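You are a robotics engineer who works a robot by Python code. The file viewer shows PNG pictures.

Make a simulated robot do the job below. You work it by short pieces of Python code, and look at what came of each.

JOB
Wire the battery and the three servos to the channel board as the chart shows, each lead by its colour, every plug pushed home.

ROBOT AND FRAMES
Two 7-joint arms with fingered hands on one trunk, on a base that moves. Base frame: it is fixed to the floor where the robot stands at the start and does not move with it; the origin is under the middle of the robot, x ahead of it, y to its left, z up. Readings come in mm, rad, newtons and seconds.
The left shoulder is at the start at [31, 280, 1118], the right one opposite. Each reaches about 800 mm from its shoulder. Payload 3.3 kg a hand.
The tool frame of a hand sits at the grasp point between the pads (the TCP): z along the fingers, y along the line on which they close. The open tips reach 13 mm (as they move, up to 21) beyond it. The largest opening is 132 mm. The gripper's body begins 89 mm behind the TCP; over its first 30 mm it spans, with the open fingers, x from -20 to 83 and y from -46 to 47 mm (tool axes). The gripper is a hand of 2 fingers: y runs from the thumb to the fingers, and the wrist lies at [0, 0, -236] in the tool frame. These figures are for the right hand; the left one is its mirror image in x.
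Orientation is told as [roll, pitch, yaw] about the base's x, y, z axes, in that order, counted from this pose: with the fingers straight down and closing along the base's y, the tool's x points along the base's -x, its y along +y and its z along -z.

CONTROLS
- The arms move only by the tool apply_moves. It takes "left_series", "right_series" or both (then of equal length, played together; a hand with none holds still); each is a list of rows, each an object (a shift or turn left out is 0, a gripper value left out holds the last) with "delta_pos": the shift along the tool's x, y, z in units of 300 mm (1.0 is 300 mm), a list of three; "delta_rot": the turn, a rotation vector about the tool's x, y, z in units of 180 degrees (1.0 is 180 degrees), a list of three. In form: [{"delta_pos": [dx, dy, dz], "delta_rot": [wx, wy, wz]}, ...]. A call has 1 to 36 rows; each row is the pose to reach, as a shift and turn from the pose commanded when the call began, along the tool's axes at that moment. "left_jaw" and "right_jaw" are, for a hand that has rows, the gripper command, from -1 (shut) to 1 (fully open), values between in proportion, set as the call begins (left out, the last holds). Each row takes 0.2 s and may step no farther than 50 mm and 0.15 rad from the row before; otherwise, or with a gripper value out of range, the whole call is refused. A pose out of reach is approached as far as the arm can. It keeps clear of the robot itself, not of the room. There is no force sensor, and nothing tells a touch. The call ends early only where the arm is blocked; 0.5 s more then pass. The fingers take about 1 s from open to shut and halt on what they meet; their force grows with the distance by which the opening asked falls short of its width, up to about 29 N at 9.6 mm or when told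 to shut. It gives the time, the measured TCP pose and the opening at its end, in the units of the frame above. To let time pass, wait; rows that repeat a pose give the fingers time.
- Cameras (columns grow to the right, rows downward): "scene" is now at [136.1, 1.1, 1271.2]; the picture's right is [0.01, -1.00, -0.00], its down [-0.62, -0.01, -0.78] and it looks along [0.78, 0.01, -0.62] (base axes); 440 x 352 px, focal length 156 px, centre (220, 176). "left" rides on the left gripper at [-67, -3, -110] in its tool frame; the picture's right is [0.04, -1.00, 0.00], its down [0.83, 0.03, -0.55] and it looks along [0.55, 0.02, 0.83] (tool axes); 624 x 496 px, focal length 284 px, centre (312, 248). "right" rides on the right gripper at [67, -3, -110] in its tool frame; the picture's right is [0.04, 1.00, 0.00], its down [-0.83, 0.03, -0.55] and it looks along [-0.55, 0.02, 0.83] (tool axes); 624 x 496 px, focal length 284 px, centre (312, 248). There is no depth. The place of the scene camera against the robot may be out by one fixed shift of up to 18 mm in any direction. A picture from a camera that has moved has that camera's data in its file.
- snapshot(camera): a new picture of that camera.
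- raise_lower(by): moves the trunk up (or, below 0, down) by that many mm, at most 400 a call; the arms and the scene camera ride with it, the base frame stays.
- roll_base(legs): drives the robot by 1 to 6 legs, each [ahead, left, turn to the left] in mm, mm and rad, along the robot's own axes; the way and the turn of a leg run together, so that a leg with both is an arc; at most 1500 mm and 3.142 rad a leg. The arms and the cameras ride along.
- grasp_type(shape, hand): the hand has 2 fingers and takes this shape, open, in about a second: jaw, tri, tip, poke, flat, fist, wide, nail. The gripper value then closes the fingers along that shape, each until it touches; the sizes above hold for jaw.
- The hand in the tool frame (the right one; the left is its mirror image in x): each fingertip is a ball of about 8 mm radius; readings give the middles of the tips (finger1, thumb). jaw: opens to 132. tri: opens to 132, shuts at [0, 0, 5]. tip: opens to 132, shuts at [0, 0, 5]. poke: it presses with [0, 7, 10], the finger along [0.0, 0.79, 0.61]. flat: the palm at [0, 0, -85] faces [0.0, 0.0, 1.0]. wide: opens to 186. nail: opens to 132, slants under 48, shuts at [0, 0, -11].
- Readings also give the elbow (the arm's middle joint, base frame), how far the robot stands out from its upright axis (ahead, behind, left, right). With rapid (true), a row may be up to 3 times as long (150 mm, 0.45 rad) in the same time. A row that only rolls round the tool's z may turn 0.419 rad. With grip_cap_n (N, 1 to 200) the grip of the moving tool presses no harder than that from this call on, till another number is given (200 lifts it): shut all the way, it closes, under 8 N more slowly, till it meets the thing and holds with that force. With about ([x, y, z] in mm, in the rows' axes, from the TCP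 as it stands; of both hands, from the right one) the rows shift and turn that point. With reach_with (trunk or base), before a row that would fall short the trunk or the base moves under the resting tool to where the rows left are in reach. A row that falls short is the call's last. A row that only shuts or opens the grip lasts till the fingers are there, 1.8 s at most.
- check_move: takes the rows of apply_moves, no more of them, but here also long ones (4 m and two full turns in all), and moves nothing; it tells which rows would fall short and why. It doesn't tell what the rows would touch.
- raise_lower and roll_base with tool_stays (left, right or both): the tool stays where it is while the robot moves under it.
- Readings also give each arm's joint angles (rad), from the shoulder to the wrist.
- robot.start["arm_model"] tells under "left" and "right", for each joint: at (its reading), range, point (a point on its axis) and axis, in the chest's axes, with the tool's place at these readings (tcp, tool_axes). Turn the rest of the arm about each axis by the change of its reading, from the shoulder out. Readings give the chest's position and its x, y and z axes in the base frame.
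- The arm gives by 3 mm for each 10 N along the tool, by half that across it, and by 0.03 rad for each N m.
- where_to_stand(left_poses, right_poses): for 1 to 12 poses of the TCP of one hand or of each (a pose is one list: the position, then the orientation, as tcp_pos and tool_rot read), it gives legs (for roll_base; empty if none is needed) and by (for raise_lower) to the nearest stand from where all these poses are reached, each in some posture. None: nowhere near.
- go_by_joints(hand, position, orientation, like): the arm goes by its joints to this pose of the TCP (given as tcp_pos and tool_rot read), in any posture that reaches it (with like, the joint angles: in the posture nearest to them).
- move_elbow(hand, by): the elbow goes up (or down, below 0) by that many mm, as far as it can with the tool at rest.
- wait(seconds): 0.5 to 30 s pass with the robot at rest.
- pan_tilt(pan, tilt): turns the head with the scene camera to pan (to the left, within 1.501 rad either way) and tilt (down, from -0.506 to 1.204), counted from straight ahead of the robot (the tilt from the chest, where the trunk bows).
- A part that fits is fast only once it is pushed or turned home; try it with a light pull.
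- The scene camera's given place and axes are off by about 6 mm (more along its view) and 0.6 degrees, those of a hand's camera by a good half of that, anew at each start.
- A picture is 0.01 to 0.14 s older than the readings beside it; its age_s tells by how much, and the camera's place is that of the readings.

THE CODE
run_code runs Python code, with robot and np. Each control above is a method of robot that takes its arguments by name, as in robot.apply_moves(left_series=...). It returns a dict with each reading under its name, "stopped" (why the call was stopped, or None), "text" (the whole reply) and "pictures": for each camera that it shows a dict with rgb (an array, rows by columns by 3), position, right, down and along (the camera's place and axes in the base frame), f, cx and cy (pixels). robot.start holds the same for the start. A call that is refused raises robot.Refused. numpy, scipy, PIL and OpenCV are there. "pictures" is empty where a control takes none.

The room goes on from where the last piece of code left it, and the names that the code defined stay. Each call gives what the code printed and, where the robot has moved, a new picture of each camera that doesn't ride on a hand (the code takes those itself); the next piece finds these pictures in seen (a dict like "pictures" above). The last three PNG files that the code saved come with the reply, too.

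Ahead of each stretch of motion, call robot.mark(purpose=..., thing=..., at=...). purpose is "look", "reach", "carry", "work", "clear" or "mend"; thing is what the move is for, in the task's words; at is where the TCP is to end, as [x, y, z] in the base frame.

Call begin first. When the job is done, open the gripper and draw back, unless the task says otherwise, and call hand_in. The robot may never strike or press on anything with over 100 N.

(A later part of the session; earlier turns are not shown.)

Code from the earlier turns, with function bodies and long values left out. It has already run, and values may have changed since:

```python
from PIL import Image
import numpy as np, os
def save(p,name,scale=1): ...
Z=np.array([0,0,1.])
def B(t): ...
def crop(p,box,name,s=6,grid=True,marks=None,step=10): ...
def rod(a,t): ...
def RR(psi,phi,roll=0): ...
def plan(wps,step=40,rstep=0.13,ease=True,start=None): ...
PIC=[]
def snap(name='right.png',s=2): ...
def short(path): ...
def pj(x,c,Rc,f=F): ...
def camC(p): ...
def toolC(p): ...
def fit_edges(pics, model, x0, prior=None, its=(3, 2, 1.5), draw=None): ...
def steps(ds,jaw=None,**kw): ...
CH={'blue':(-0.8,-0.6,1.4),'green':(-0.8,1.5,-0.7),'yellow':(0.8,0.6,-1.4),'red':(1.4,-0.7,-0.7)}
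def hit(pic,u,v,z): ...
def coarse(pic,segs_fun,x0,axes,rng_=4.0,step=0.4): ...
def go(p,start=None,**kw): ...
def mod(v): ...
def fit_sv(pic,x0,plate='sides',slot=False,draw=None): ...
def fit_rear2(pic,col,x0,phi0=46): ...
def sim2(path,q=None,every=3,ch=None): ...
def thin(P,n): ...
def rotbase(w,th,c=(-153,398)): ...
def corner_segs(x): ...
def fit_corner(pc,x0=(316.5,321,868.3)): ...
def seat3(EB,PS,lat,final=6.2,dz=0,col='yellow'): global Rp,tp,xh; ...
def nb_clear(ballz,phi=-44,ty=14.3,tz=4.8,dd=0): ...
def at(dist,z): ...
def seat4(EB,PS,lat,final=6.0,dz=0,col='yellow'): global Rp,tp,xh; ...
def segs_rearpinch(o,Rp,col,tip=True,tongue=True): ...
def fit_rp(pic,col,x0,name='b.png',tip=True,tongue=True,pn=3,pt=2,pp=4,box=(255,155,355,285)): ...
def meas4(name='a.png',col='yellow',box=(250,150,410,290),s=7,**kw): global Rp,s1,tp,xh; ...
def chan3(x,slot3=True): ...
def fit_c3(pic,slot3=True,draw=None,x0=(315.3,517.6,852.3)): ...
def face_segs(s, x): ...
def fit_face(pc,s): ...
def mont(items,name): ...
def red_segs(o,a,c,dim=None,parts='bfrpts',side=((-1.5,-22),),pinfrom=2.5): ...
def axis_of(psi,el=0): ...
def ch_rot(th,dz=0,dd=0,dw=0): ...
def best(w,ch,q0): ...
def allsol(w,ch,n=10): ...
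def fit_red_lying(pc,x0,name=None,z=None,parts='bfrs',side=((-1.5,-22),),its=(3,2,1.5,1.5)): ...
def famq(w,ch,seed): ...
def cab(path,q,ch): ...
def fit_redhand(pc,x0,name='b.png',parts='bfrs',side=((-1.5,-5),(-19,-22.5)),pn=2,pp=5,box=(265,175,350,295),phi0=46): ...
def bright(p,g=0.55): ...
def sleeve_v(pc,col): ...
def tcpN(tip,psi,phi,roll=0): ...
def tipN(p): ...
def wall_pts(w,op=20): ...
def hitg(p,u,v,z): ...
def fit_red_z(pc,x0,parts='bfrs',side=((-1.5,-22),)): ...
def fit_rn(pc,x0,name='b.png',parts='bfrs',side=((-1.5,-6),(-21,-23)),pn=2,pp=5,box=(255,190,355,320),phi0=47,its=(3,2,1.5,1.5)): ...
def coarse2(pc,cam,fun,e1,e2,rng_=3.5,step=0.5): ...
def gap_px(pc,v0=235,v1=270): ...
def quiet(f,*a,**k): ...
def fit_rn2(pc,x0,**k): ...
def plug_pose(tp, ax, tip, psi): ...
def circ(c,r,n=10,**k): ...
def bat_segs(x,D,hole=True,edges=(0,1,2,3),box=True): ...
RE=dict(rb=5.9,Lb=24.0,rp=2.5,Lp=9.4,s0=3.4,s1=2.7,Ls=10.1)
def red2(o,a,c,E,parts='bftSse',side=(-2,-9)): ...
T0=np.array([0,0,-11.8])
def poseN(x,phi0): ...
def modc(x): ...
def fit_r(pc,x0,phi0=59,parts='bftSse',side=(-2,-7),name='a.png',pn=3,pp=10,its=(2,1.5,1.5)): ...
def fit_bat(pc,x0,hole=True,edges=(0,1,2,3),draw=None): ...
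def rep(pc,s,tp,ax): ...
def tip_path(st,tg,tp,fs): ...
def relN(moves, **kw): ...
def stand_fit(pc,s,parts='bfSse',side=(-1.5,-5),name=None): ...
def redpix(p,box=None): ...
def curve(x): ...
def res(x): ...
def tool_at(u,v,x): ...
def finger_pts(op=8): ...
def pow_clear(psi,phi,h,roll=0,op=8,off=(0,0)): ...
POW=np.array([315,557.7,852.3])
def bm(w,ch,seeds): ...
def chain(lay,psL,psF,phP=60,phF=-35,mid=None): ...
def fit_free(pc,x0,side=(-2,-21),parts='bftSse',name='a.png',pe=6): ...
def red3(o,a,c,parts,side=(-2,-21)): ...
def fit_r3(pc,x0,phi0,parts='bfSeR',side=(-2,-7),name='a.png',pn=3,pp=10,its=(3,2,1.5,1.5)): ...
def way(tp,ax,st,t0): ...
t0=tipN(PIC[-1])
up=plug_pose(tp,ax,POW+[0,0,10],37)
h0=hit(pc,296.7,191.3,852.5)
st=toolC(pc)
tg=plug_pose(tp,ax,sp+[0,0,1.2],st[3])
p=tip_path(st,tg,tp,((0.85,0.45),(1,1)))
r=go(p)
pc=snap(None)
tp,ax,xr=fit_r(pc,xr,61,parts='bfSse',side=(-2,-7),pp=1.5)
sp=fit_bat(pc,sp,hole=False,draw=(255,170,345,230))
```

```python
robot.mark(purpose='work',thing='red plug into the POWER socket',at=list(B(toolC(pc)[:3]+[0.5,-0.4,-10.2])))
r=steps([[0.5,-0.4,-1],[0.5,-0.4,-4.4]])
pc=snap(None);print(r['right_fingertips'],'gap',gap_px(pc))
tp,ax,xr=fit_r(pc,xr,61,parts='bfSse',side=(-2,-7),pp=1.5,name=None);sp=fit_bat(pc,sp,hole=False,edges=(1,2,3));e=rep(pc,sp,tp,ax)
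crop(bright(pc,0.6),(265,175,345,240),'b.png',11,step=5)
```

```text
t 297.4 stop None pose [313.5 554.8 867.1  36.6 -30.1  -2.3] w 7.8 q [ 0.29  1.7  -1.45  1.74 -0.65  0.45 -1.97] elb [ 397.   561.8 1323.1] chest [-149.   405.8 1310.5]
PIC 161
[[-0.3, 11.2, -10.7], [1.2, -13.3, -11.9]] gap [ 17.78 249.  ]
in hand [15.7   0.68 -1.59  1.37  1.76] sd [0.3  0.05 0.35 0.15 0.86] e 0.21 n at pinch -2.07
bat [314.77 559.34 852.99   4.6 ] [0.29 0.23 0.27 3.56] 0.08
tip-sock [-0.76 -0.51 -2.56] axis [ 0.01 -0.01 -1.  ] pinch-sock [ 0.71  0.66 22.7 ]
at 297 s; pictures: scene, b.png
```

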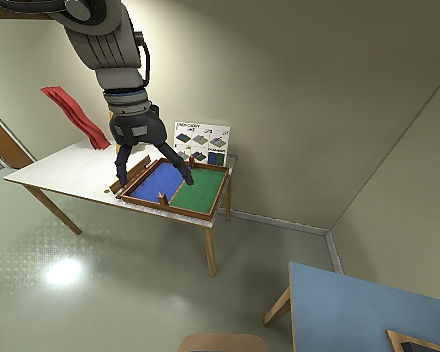

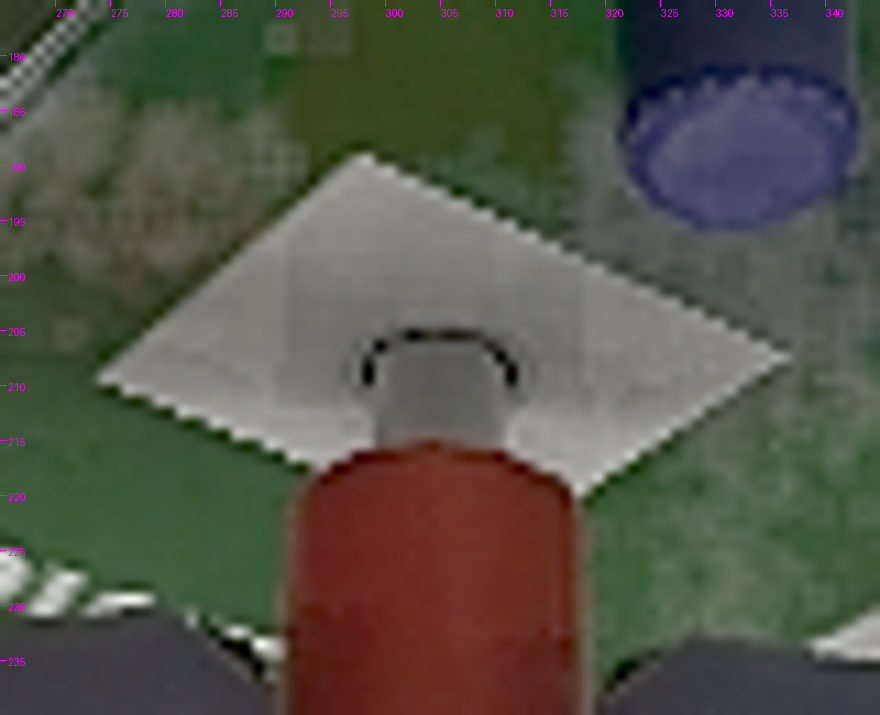

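```python
r=steps([[-0.2,-0.2,-2],[-0.4,-0.4,-5],[-0.6,-0.5,-8],[-0.6,-0.5,-10.5],[-0.6,-0.5,-11.8]],grip_cap_n=20)
pc=snap('right.png');print(r['right_fingertips'],'gap',gap_px(pc))
tp,ax,xr=fit_r(pc,xr+[-1,0,0,0,0],61,parts='bfSse',side=(-1.5,-5),pp=1.5,name=None);sp=fit_bat(pc,sp,hole=False,edges=(1,2),draw=(255,185,350,250));e=rep(pc,sp,tp,ax)
stand_fit(pc,sp,name='a.png')
```

```text
t 298.7 stop None pose [312.  555.4 857.7  36.6 -30.1  -2.3] w 8.1 q [ 0.29  1.67 -1.45  1.71 -0.64  0.45 -1.98] elb [ 399.1  567.6 1313. ] chest [-150.5  404.6 1311.1]
PIC 162
[[-0.5, 11.5, -11.1], [-0.5, -11.5, -12.5]] gap [ 17.24 249.  ]
in hand [13.66  0.39 -0.54  1.8  -1.11] sd [0.43 0.06 0.5  0.18 1.13] e 0.34 n at pinch -0.28
bat [315.12 559.58 852.99   3.78] [0.82 0.59 0.7  3.61] 0.1
tip-sock [-0.93 -0.54 -9.41] axis [-0.03 -0.03 -1.  ] pinch-sock [-0.09  0.37 13.81]
standing [-0.02  0.26  0.72 -0.04 -0.04] [0.05 0.07 0.14 0.01 0.01] 0.4
at 299 s; pictures: scene, right.png, c.png, a.png
```

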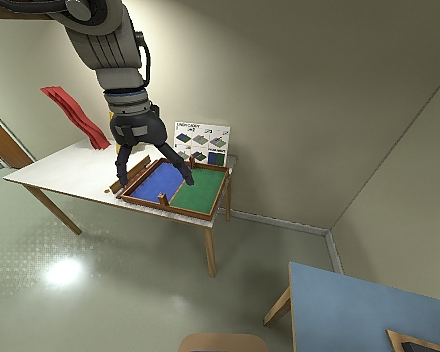

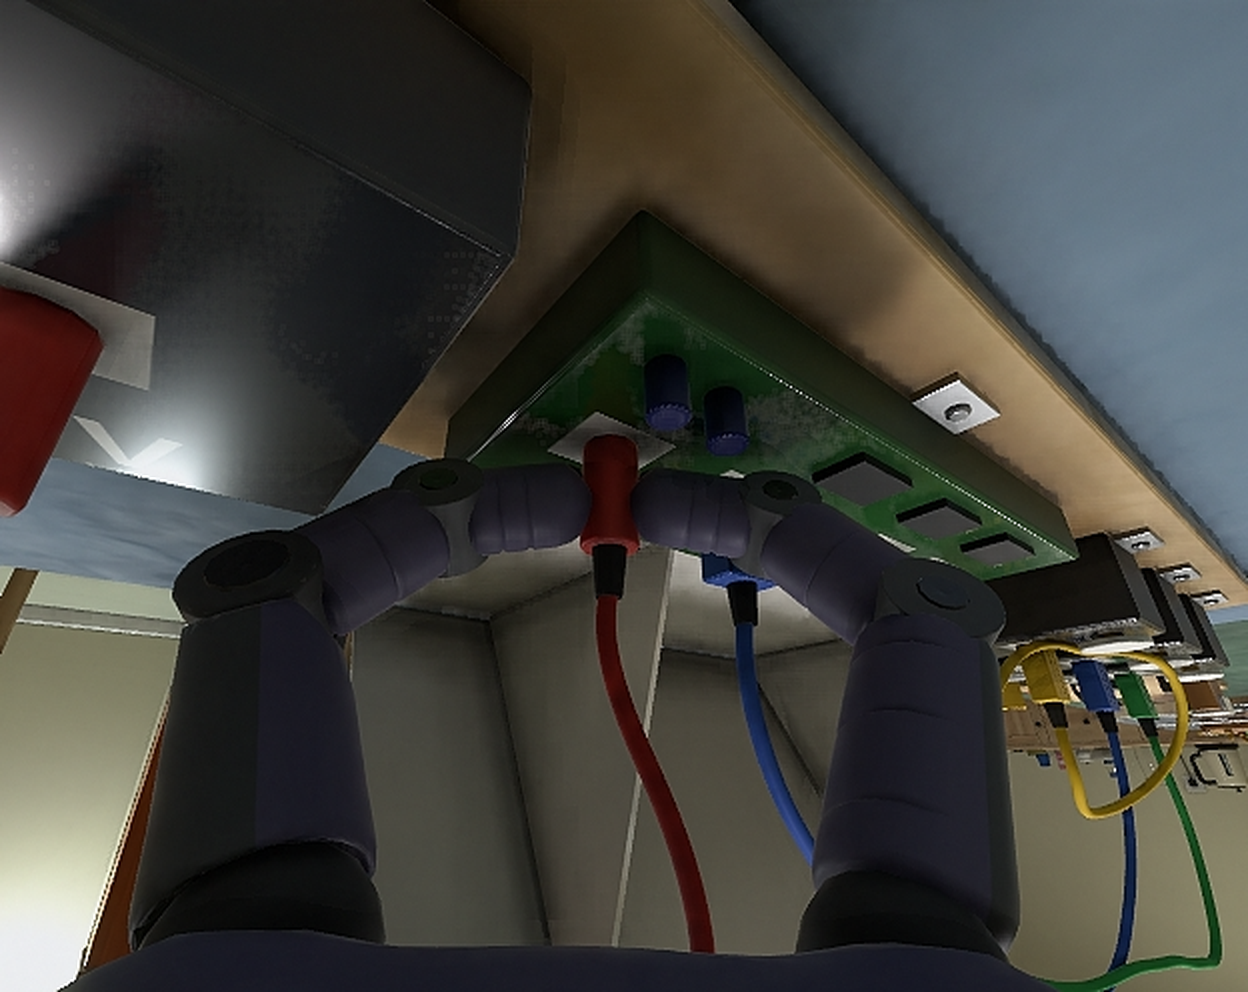

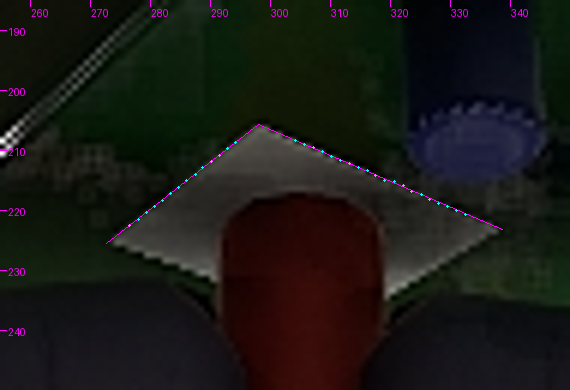

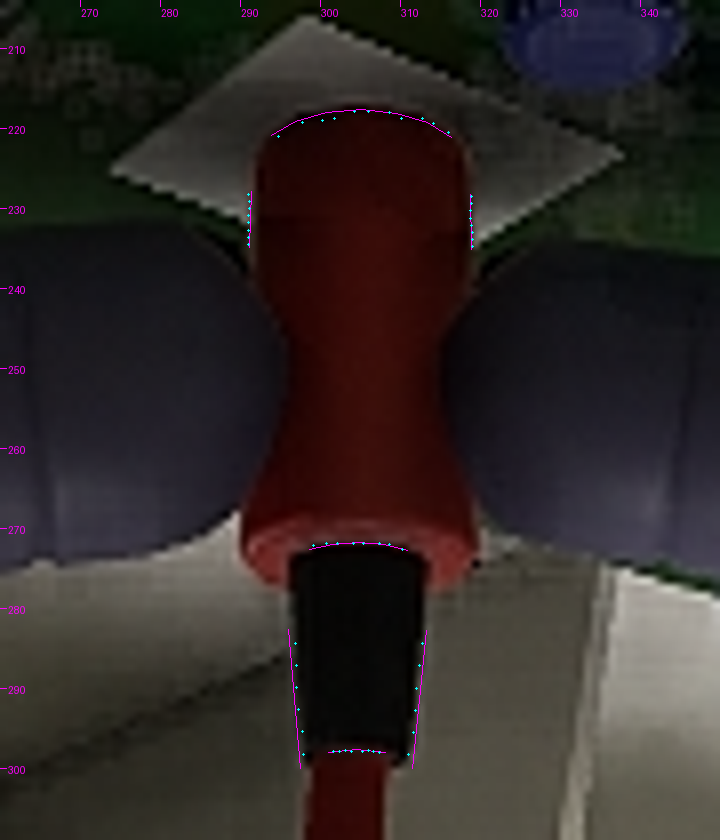

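```python
def pow_segs(x):
    c=np.array(x[:3]);R=rod([0,0,1],x[3]/1000);f=lambda a,b:c+R@np.array([a*9.43,b*10.86,0]);o=dict(rad=2.0,trim=0.1)
    return [(f(1,1),f(-1,1),o),(f(1,1),f(1,-1),o),(f(-1,1),f(-1,0.25),o),(f(1,-1),f(0.15,-1),o)]
def fit_pow(pc,x0):
    x0=np.array(x0,float);x1=x0+coarse(pc,lambda x:pow_segs(np.r_[x,4]),x0,([1,0,0],[0,1,0]),rng_=3)
    x,sd,e=fit_edges([(pc,camC(pc))],lambda x:[pow_segs(x)],np.r_[x1,4],prior=lambda x:np.r_[(x[2]-852.5)/1,(x[3]-4)/4],its=(2,1.5,1.5));print('pow',x.round(2),sd.round(2),round(e,2));return x[:3]
sp=fit_pow(pc,sp);stand_fit(pc,sp)
r=steps([[0,0,-0.9],[0,0,-1.6]])
pc=snap(None);sp=fit_pow(pc,sp);stand_fit(pc,sp,name='a.png');print('pinch-sock',(toolC(pc)[:3]+RR(*toolC(pc)[3:])@T0-sp).round(2))
```

```text
pow [314.44 559.08 852.41   3.49] [0.29 0.22 0.24 3.38] 0.1
standing [-0.    0.22  0.66 -0.02 -0.03] [0.05 0.09 0.14 0.01 0.01] 0.35
t 299.2 stop None pose [312.  555.4 857.2  36.6 -30.1  -2.3] w 8.3 q [ 0.29  1.67 -1.45  1.7  -0.64  0.45 -1.98] elb [ 399.1  567.6 1313. ] chest [-150.8  404.6 1311.1]
PIC 163
pow [314.44 559.03 852.44   3.58] [0.29 0.22 0.24 3.37] 0.08
standing [-0.    0.21  0.52 -0.03 -0.02] [0.05 0.09 0.14 0.01 0.01] 0.35
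pinch-sock [ 0.59  0.84 13.81]
at 299 s; pictures: scene, a.png
```

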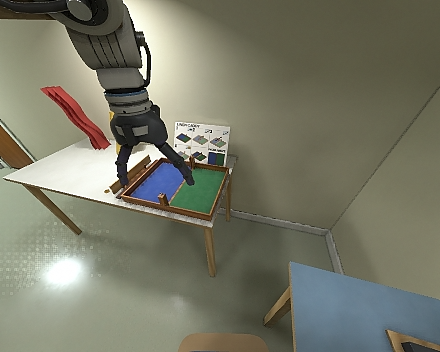

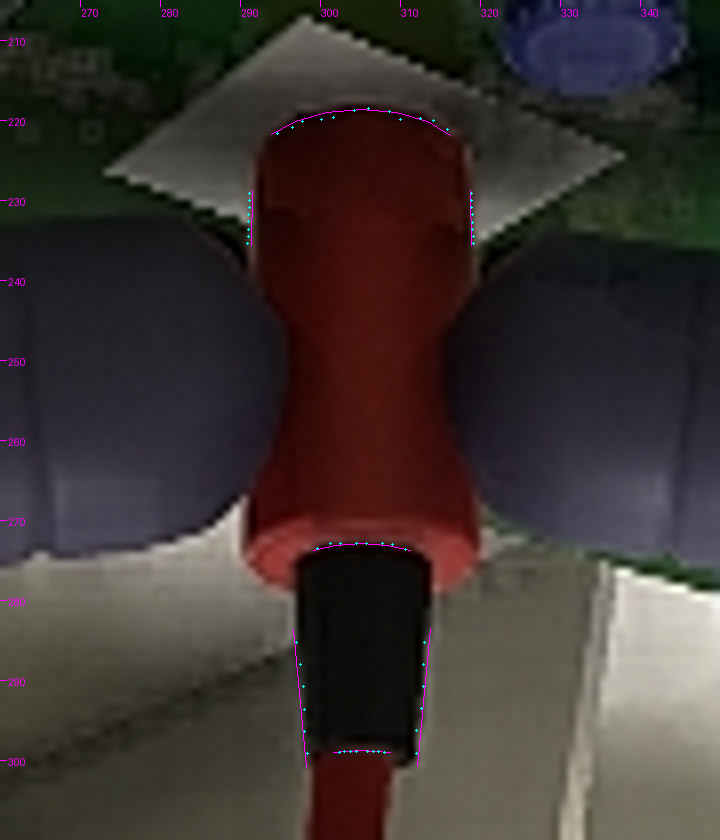

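```python
r=steps([[0.2,0.1,3.2],[0.3,0.2,5.9],[0.3,0.2,7.2]])
pc=snap(None);sp=fit_pow(pc,sp);stand_fit(pc,sp,name='a.png');print('pinch-sock',(toolC(pc)[:3]+RR(*toolC(pc)[3:])@T0-sp).round(2))
save(pc,'right.png',2)
```

```text
t 300.0 stop None pose [312.1 555.8 858.   36.8 -30.1  -2.4] w 6.9 q [ 0.29  1.68 -1.45  1.72 -0.64  0.44 -1.97] elb [ 398.8  565.2 1315.8] chest [-149.7  404.9 1311.6]
PIC 164
pow [315.79 559.54 852.44   4.42] [0.3  0.22 0.24 3.38] 0.1
standing [-0.01 -0.01  0.43 -0.02 -0.02] [0.05 0.08 0.13 0.01 0.01] 0.32
pinch-sock [ 0.74  1.15 14.59]
at 300 s; pictures: scene, a.png, right.png
```

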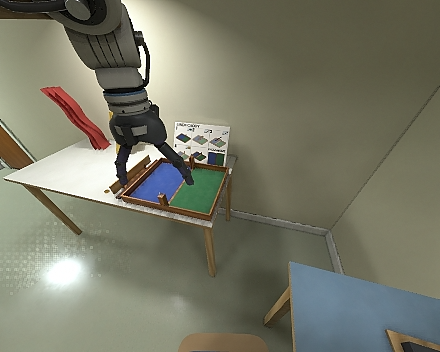

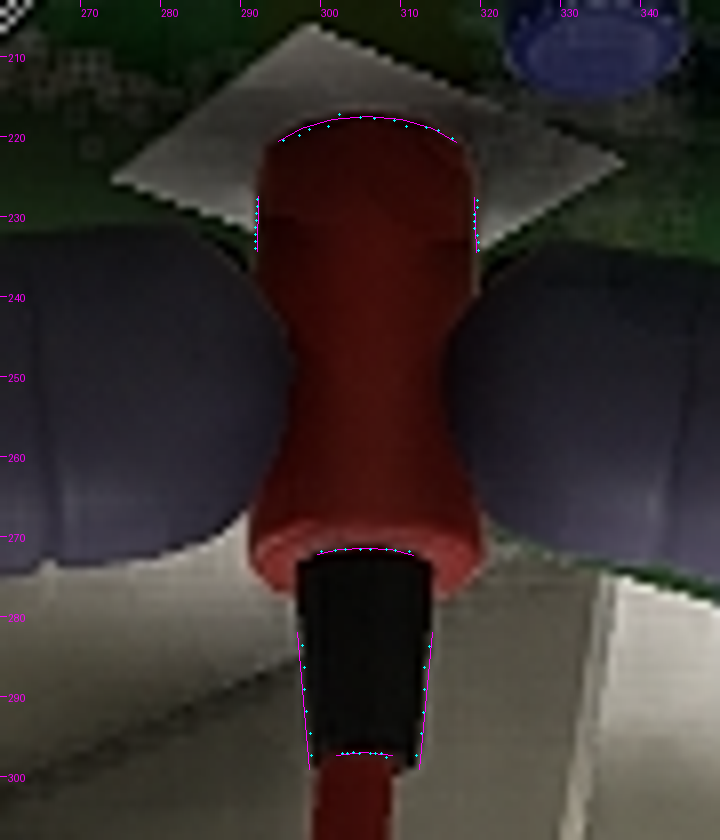

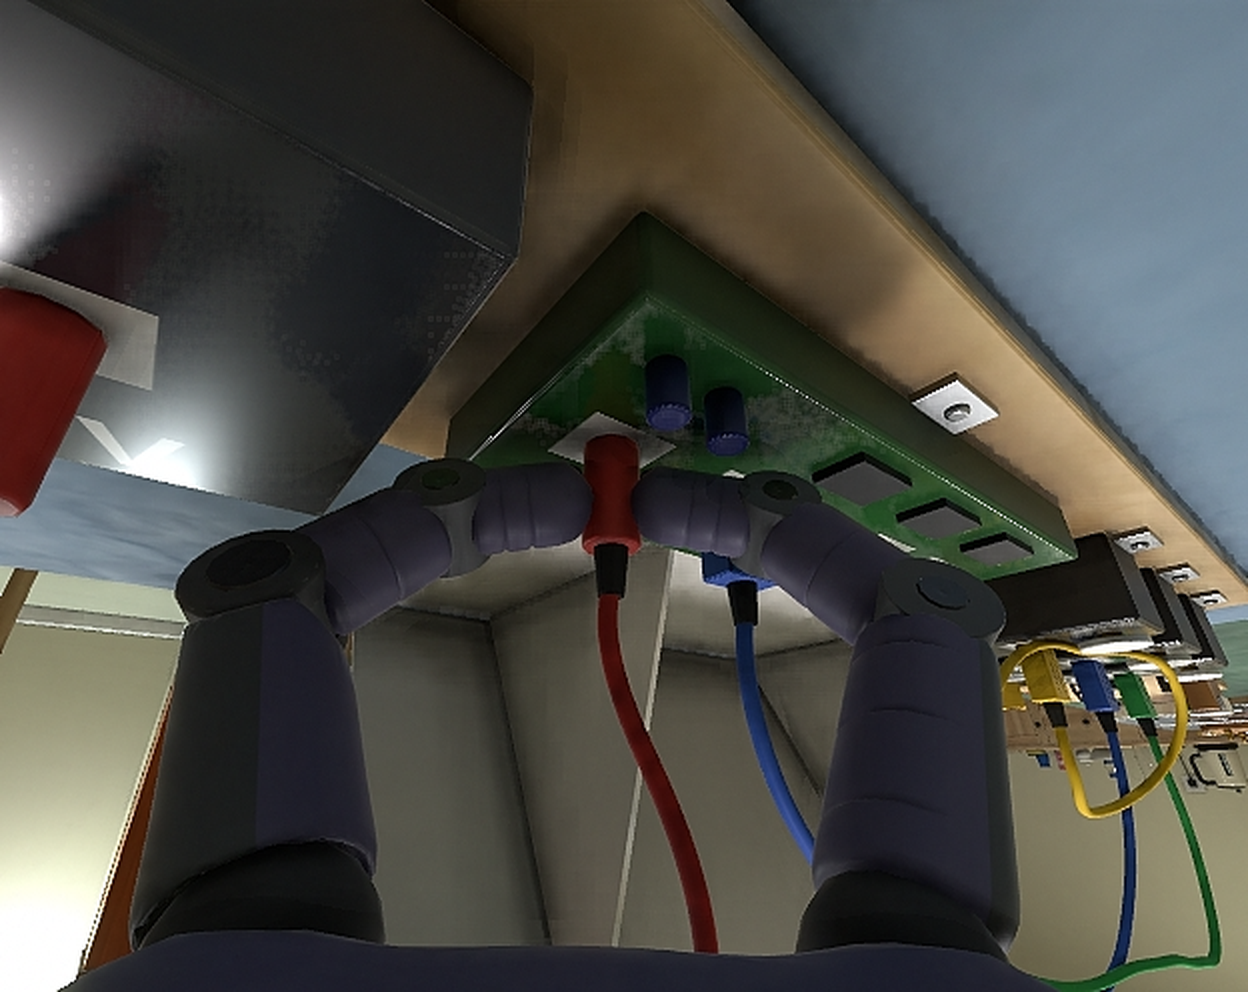

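```python
st=toolC(PIC[-1]);t0=st[:3]+RR(*st[3:])@T0
def pz(off,da=(0,0,0)): a=st[3:]+da;return np.r_[t0+off-RR(*a)@T0,a]
p=np.array([pz([0,0,0]),pz([3,1.5,8]),pz([11,6,18],(0,0,1)),pz([32,1,30],(-2,0,2.3)),pz([62,-7,46],(-5,0,2.3)),pz([88,-18,66],(-8,0,2.3))])
for w in p:
    c=w[:3]+RR(*w[3:])@T0-sp;print(c.round(),pow_clear(w[3],w[4],c[2],w[5],op=17,off=c[:2]))
print(short(p));sim2(p,every=0)
robot.mark(purpose='clear',thing='red plug in POWER',at=list(B(p[-1][:3])))
r=go(p,jaw=17)
pc=snap('right.png')
```

```text
[ 1.  1. 15.] {'blue': 6.7, 'bcab': 10.2, 'caps': 4.6, 'bat': 0.1, 'top': 2.1, 'red': 15.3}
[ 4.  3. 23.] {'blue': 10.0, 'bcab': 13.6, 'caps': 7.4, 'bat': 1.5, 'top': 10.1, 'red': 13.1}
[12.  7. 33.] {'blue': 21.3, 'bcab': 22.7, 'caps': 14.0, 'bat': 7.9, 'top': 20.8, 'red': 5.1}
[33.  2. 45.] {'blue': 38.1, 'bcab': 38.2, 'caps': 25.8, 'bat': 21.5, 'top': 33.7, 'red': 14.1}
[63. -6. 61.] {'blue': 64.0, 'bcab': 59.8, 'caps': 45.9, 'bat': 39.0, 'top': 49.7, 'red': 38.4}
[ 89. -17.  81.] {'blue': 89.2, 'bcab': 74.7, 'caps': 73.4, 'bat': 68.6, 'top': 69.7, 'red': 69.1}
every row is in reach
worst margin 0.7 clear (7, 'board', 0)
t 302.9 stop None pose [398.  538.4 922.7  28.9 -30.3  -0.2] w 16.0 q [ 0.26  1.87 -1.6   1.53 -0.49  0.81 -2.05] elb [ 395.8  549.3 1367.3] chest [-150.   404.8 1311.7]
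PIC 165
at 303 s; pictures: scene, right.png
```

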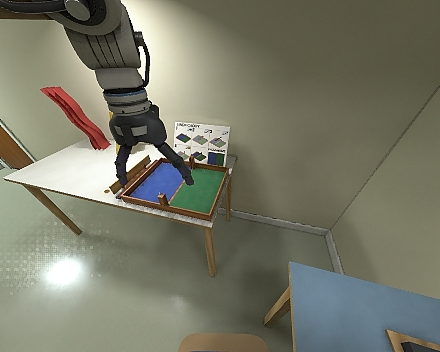

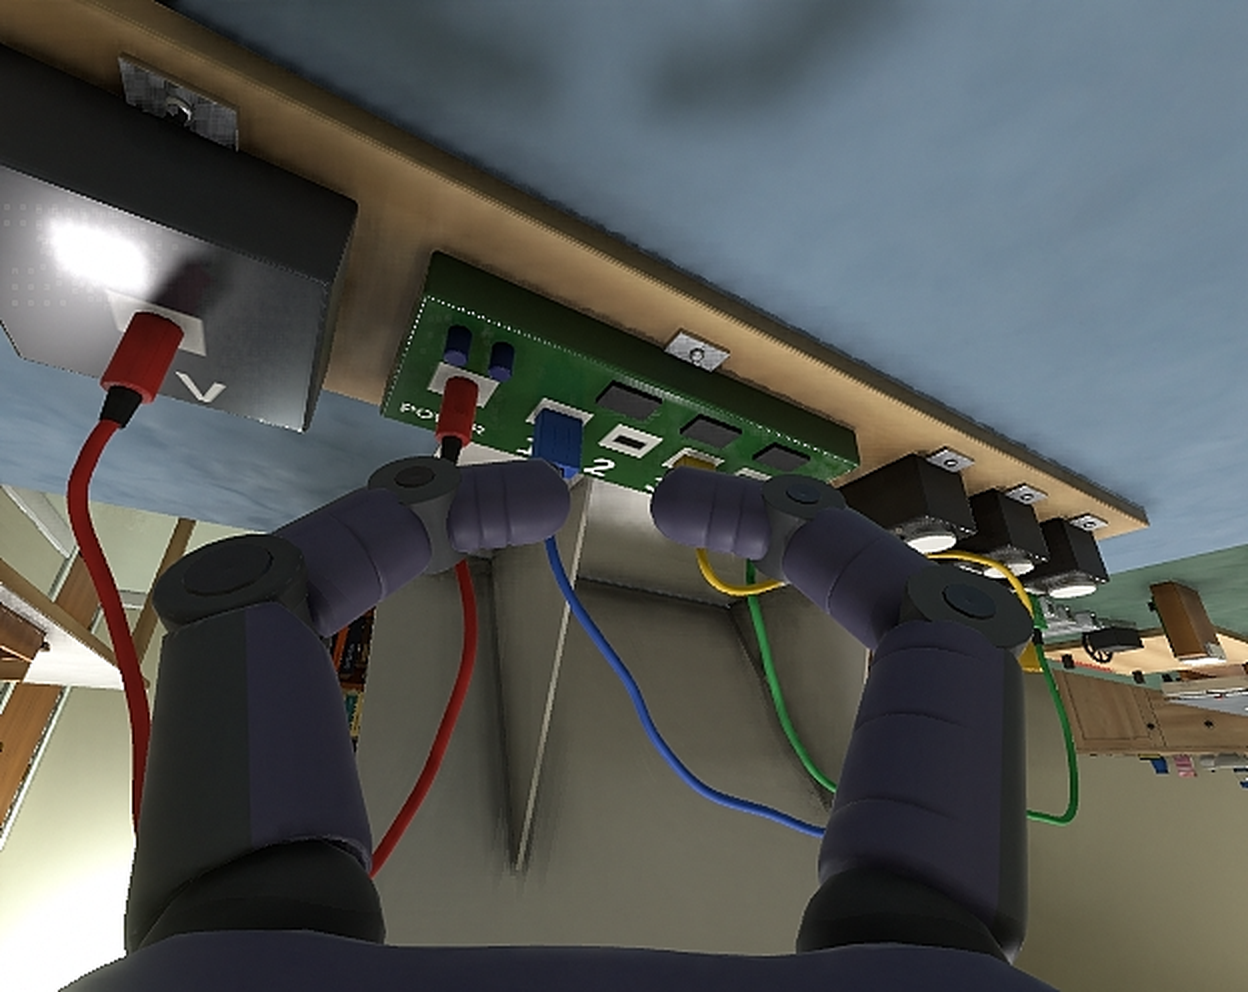

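```python
st=toolC(PIC[-1]);tg=np.array([418,455,990,6,-30,0.])
p=plan([tg],start=st,step=35);print(len(p),short(p));sim2(p,every=0)
robot.mark(purpose='clear',thing='wired board',at=list(B(tg[:3])))
r=go(p,jaw=132)
pc=snap('right.png')
im=Image.fromarray(bright(pc,0.75)['rgb']).rotate(180);W=im.width
a=im.crop((10,255,320,375)).resize((1550,600),Image.LANCZOS);b=im.crop((280,265,590,385)).resize((1550,600),Image.LANCZOS);a.save('a.png');b.save('b.png')
```

```text
4 every row is in reach
worst margin 0.43 clear (15, 'wall', 3)
t 304.2 stop None pose [418.4 454.7 992.4   6.1 -30.   -0. ] w 131.3 q [ 0.56  2.15 -2.12  1.58 -0.27  0.99 -1.88] elb [ 386.4  470.9 1421.3] chest [-149.9  404.4 1310.2]
PIC 166
at 304 s; pictures: scene, right.png, a.png, b.png
```

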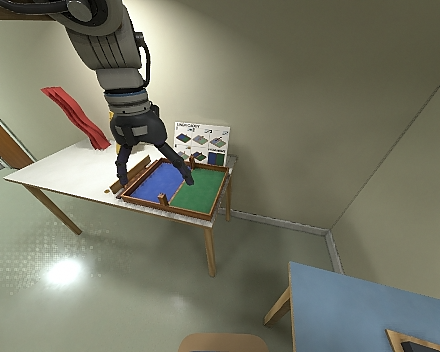

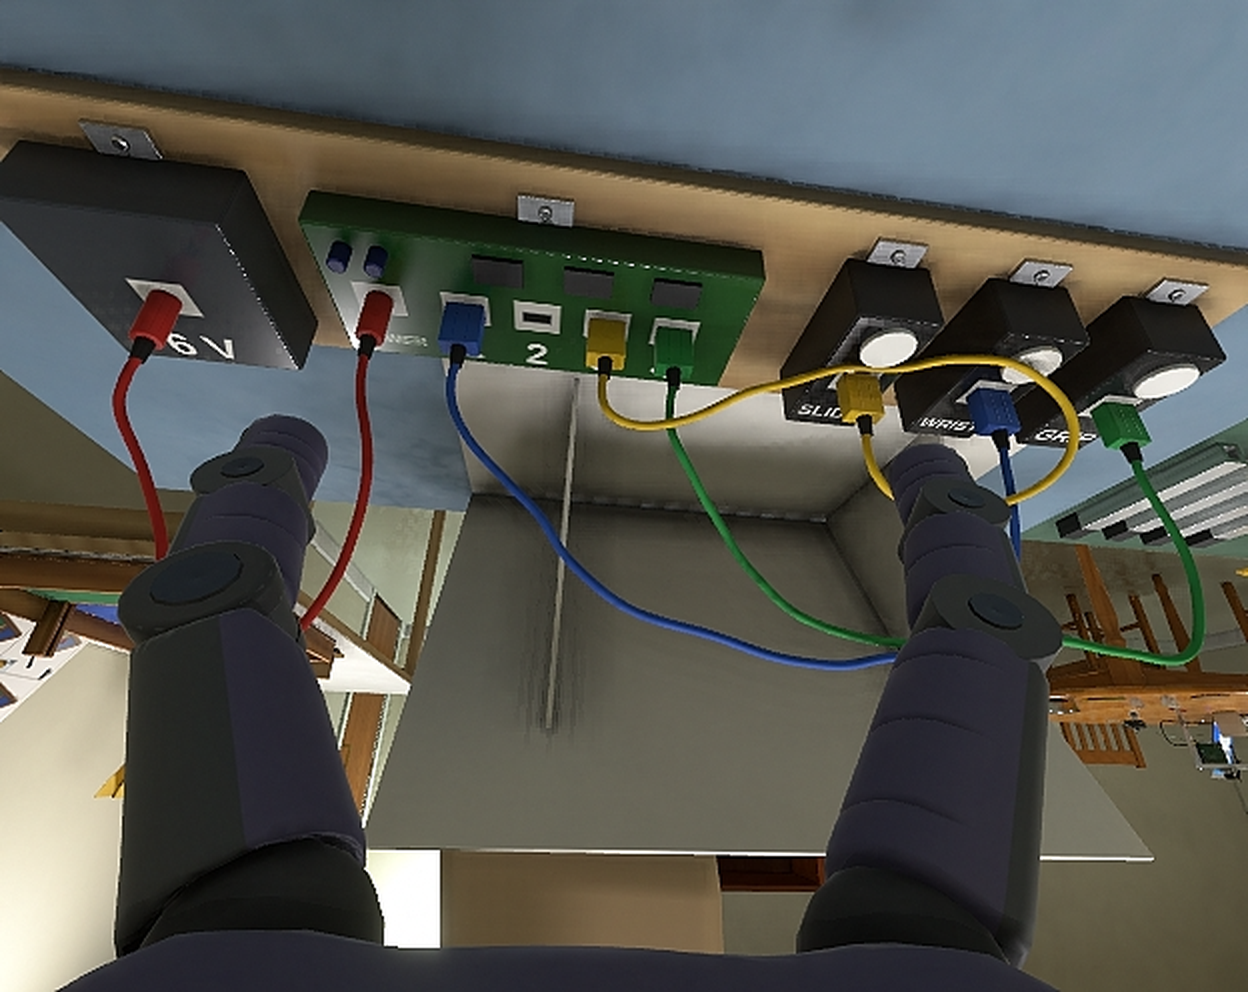

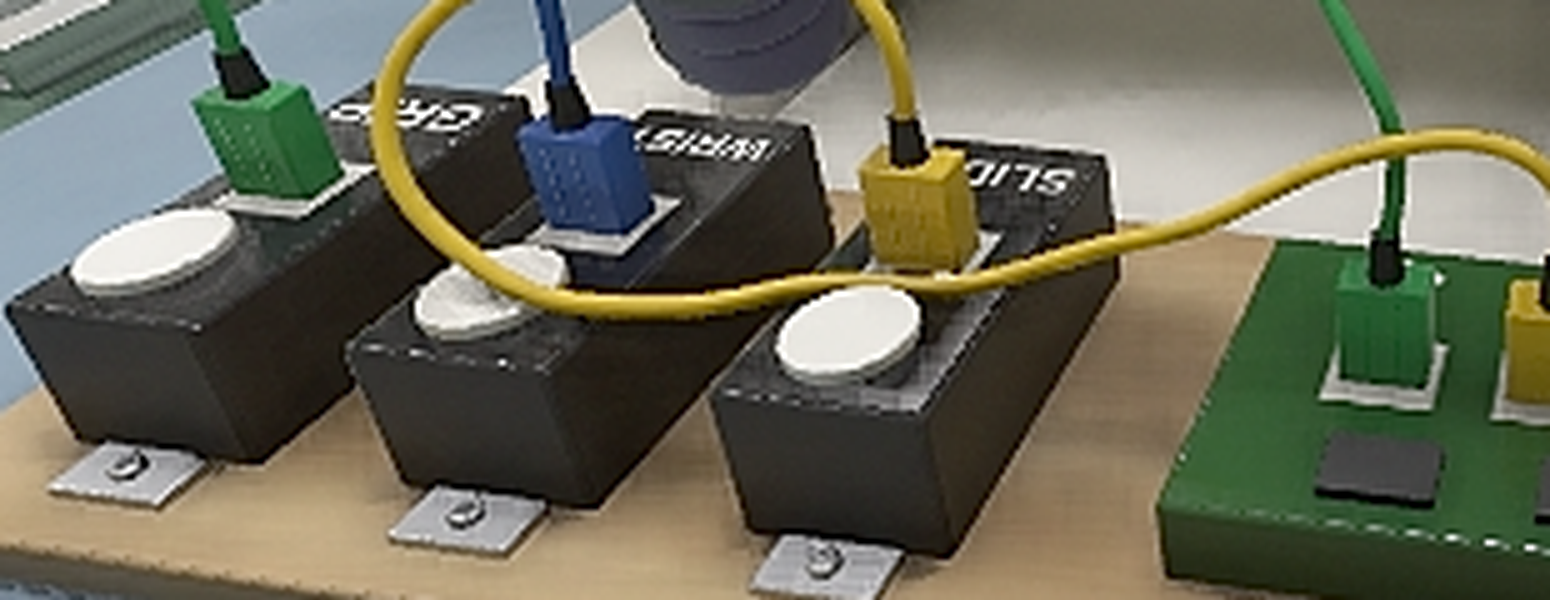

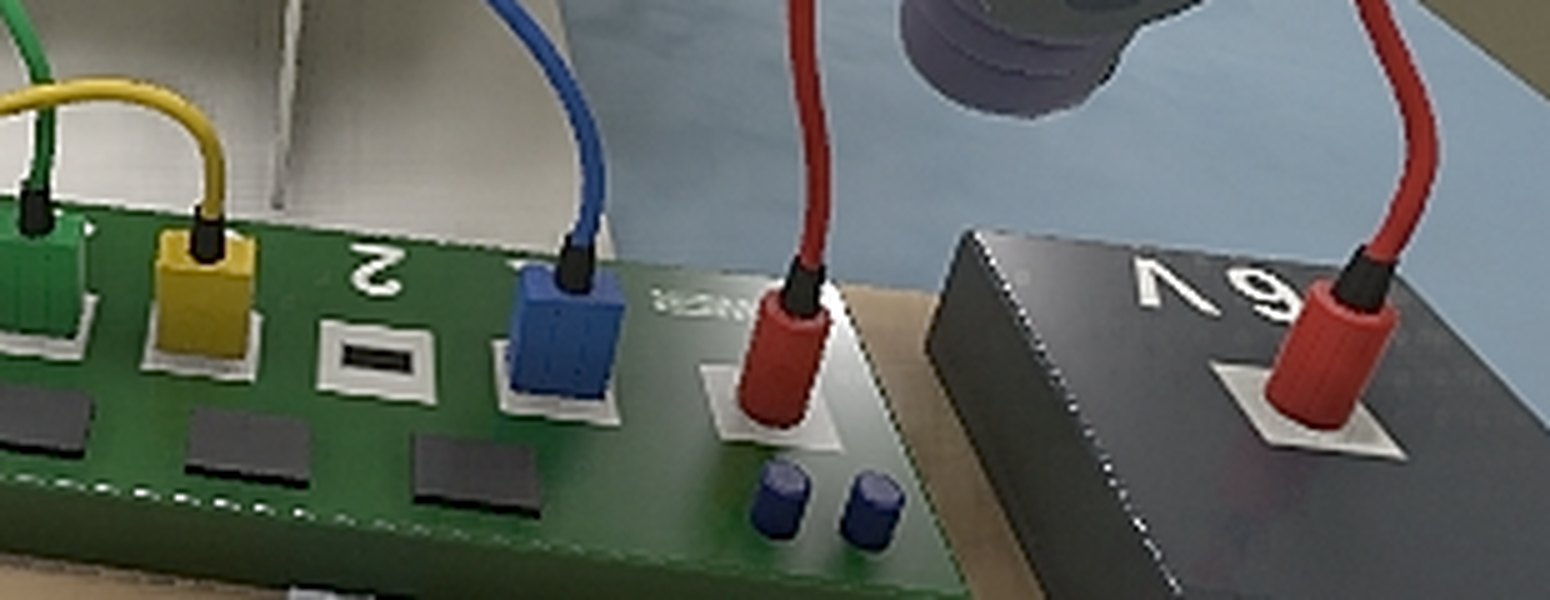

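```python
pc=PIC[-1];cam=camC(pc);img=np.asarray(pc['rgb']).astype(float)
def chk_plug(nm,s,col,rnd=False,hd=9.43):
    s=np.array(s,float)
    def mod(x):
        c=s+[0,x[0],x[1]];f=lambda a,b,h:c+np.array([a,b,h]);o=dict(trim=0.15,rad=1.5,n=14)
        S=[(f(hd,9,0),f(hd,-9,0),o),(f(hd,10.86,0),f(hd-6,10.86,0),dict(trim=0.1,rad=1.5,n=4)),(f(hd,-10.86,0),f(hd-6,-10.86,0),dict(trim=0.1,rad=1.5,n=4))]
        if rnd: S+=red2(f(0,0,x[2]),-Z,cam[0],RE,'fe')
        else: S+=[(f(5,7,x[2]),f(5,-7,x[2]),dict(o,chan=CH[col])),(f(2.5,1.6,x[2]+33.5),f(2.5,-1.6,x[2]+33.5),dict(chan=CH[col],trim=0.05,n=5,rad=1.5))]
        return S
    d=coarse(pc,lambda p_:mod(np.r_[(p_-s)[1:],0.4]),s,([0,1,0],[0,0,1]),rng_=5)
    x,sd,e=fit_edges([(pc,cam)],lambda x:[mod(x)],np.r_[d[1:],0.4],its=(2,1.5,1.5));print(nm,'gap',round(x[2],2),'+-',round(sd[2],2),'offset',x[:2].round(1),round(e,2))
for a_ in [('battery',[314.5,647,866.3],'red',True),('POWER',[315,558.8,852.4],'red',True),('1',[315.4,517.8,852.4],'blue'),('3',[315.8,450.7,852.4],'yellow'),('4',[316,417.2,852.4],'green'),('SLIDE',[316.5,322,868.3],'yellow'),('WRIST',[317,250.6,868.3],'blue'),('GRIP',[317.4,179,868.3],'green')]:
    try: chk_plug(*a_)
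    except Exception as ex: print(a_[0],ex)
mont([(bright(pc,0.7),(405,170,455,220),9),(bright(pc,0.7),(472,178,522,228),9),(bright(pc,0.7),(535,188,585,238),9)],'a.png')
pl=robot.snapshot(camera='left')['pictures']['left'];save(pl,'b.png',2)
```

```text
battery gap 0.88 +- 0.14 offset [-3.5  4.3] 0.24
POWER gap 1.12 +- 0.16 offset [-3.   4.4] 0.25
1 gap 1.07 +- 0.17 offset [-1.1  4.6] 0.18
3 gap 0.67 +- 0.2 offset [-0.8  4.5] 0.61
4 gap 1.16 +- 0.2 offset [-0.6  4.6] 0.28
SLIDE gap -0.21 +- 0.25 offset [1.6 4. ] 0.74
WRIST gap 1.3 +- 0.25 offset [3.7 4.2] 0.6
GRIP gap 0.65 +- 0.21 offset [5.6 4.6] 0.39
at 304 s; pictures: tmp_.png, a.png, b.png
```

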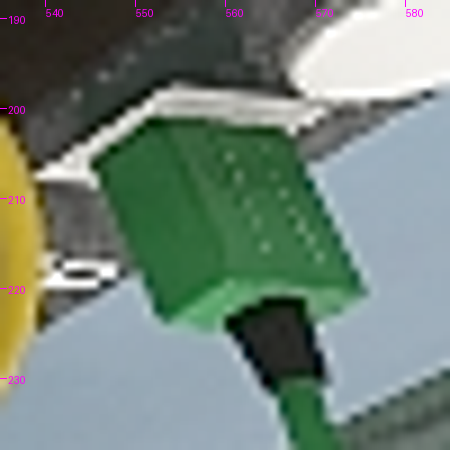

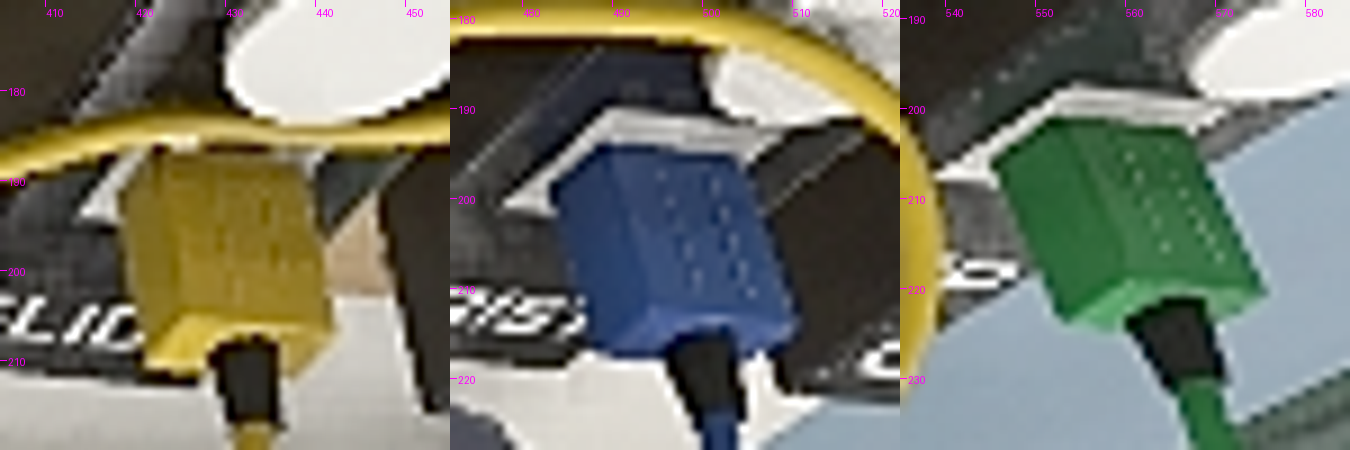

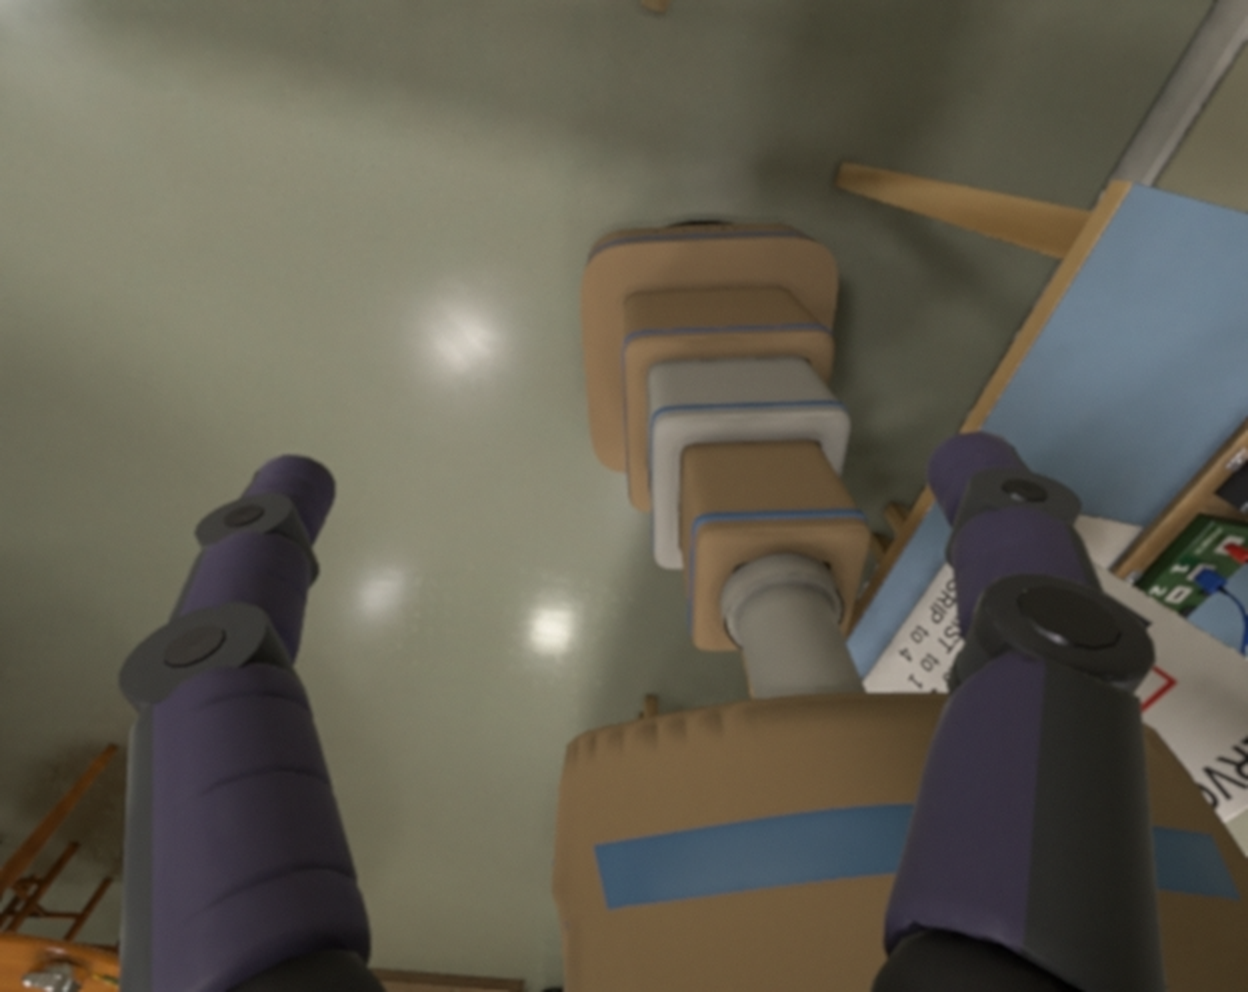

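```python
def top_fit(pc,s,col,z0):
    # height of the plug body's top rear edge and of the sleeve end, with the plug on the socket's axis
    cam=camC(pc);s=np.array(s,float)
    def mod(x):
        f=lambda a,b,h:s+np.array([a,b+x[0],h+x[1]])
        return [(f(2.5,1.5,33.5),f(2.5,-1.5,33.5),dict(chan=CH[col],trim=0.05,n=8,rad=2)),(f(4.5,8.7,4),f(4.5,8.7,20),dict(chan=CH[col],n=6,rad=2)),(f(4.5,-8.7,4),f(4.5,-8.7,20),dict(chan=CH[col],n=6,rad=2))]
    x,sd,e=fit_edges([(pc,cam)],lambda x:[mod(x)],np.r_[0,z0],its=(2,2,1.5));return x,sd,e
for i,w_,col in ((62,250.6,'blue'),(63,250.6,'blue'),(64,250.6,'blue'),(91,179,'green'),(92,179,'green'),(93,179,'green'),(104,322,'yellow'),(105,322,'yellow'),(106,322,'yellow'),(106,250.6,'blue')):
    try:
        s,t=quiet(fit_sv,PIC[i],[316.8,w_,868.3]);x,sd,e=top_fit(PIC[i],s,col,0.4);print(i,col,s.round(1),t[-5:],'dz',x.round(2),sd.round(2),round(e,2))
    except Exception as ex: print(i,ex)
def around(i,pt,s=7): c=pj(np.array(pt,float),*camC(PIC[i])).astype(int);return (bright(PIC[i],0.7),(c[0]-35,c[1]-35,c[0]+35,c[1]+45),s)
mont([around(64,[317,250.6,878]),around(106,[317,322,878]),around(93,[317,179,878])],'a.png')
c=pj(np.array([317,286,880.]),*camC(PIC[106])).astype(int);crop(bright(PIC[106],0.7),(c[0]-100,c[1]-50,c[0]+110,c[1]+50),'b.png',7)
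```

```text
62 blue [314.6 251.  868.5]  0.19 dz [-0.73  0.15] [0.3  0.07] 0.72
63 blue [315.8 249.7 868.2]  0.23 dz [-0.02  0.05] [0.15 0.06] 0.37
64 blue [316.4 251.1 868.9]  0.17 dz [0.04 0.23] [0.1  0.08] 0.3
91 green [314.6 177.2 868. ]  0.39 dz [-0.16 -0.06] [0.11 0.07] 0.79
92 green [316.2 178.3 868.7]  0.33 dz [-0.15  0.03] [0.09 0.06] 0.74
93 green [315.9 177.9 868.6]  0.29 dz [-0.43  0.03] [0.16 0.08] 0.51
104 yellow [315.8 321.7 867.7]  0.17 dz [0.86 0.26] [0.12 0.06] 0.85
105 yellow [315.  322.1 867.5]  0.18 dz [0.07 0.22] [0.14 0.05] 0.62
106 yellow [316.2 322.3 868. ]  0.19 dz [-0.1   0.43] [0.1  0.08] 0.28
106 blue [316.9 251.  868.2]  0.46 dz [ 0.29 -0.12] [0.09 0.1 ] 0.41
at 304 s; pictures: tmp_.png, a.png, b.png
```

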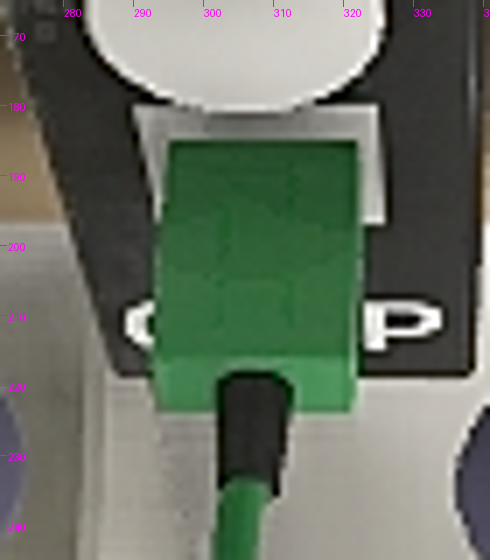

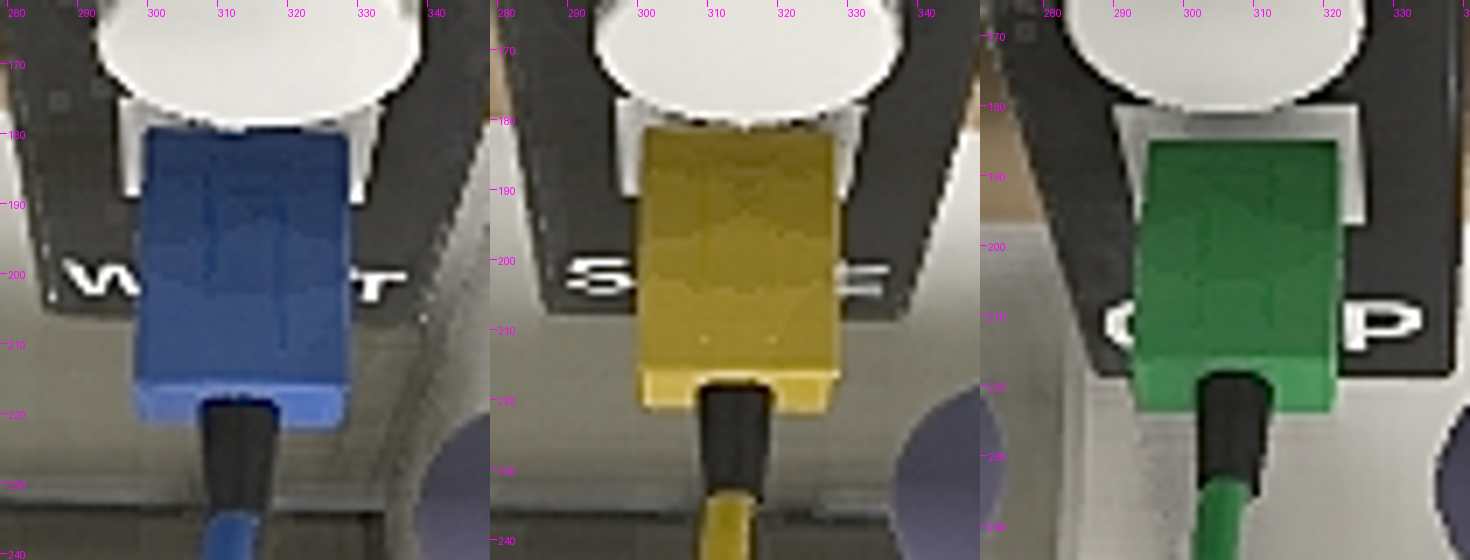

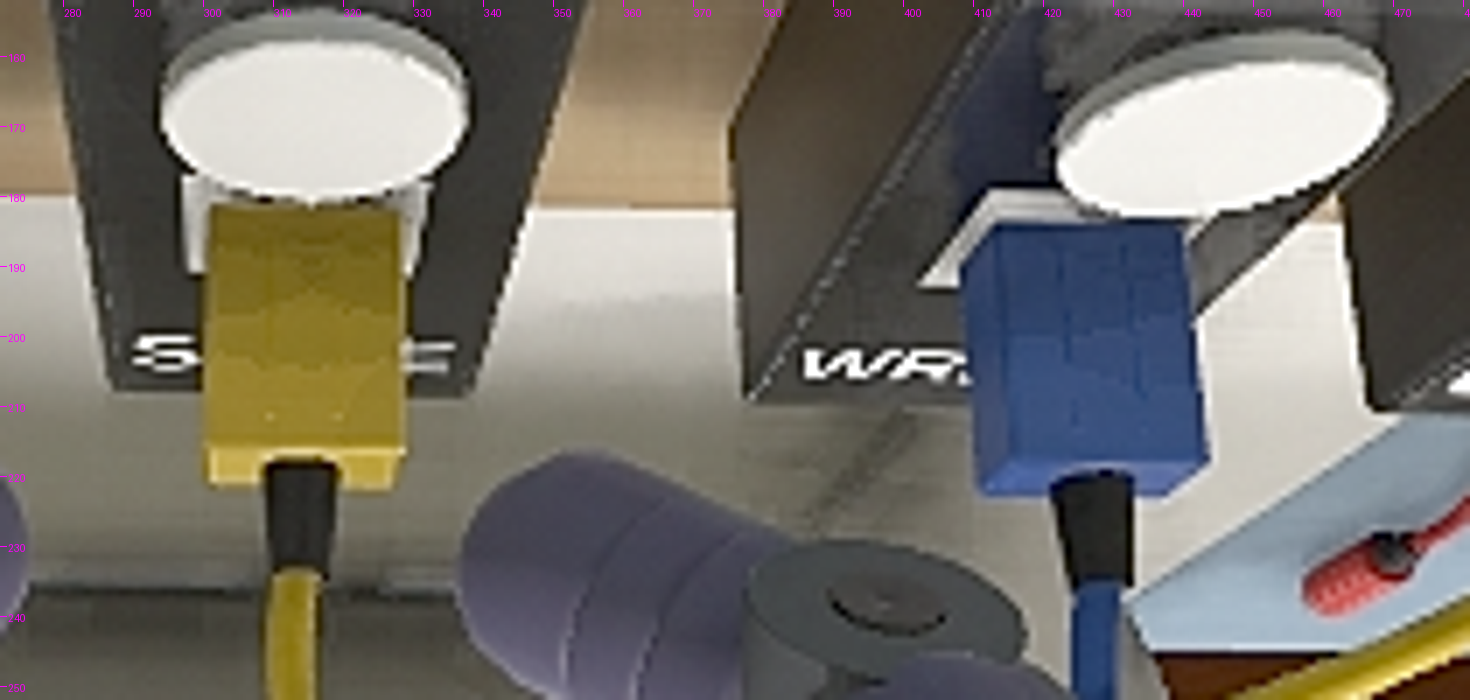

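Request:
hand_in()

```text
Handed in.
```

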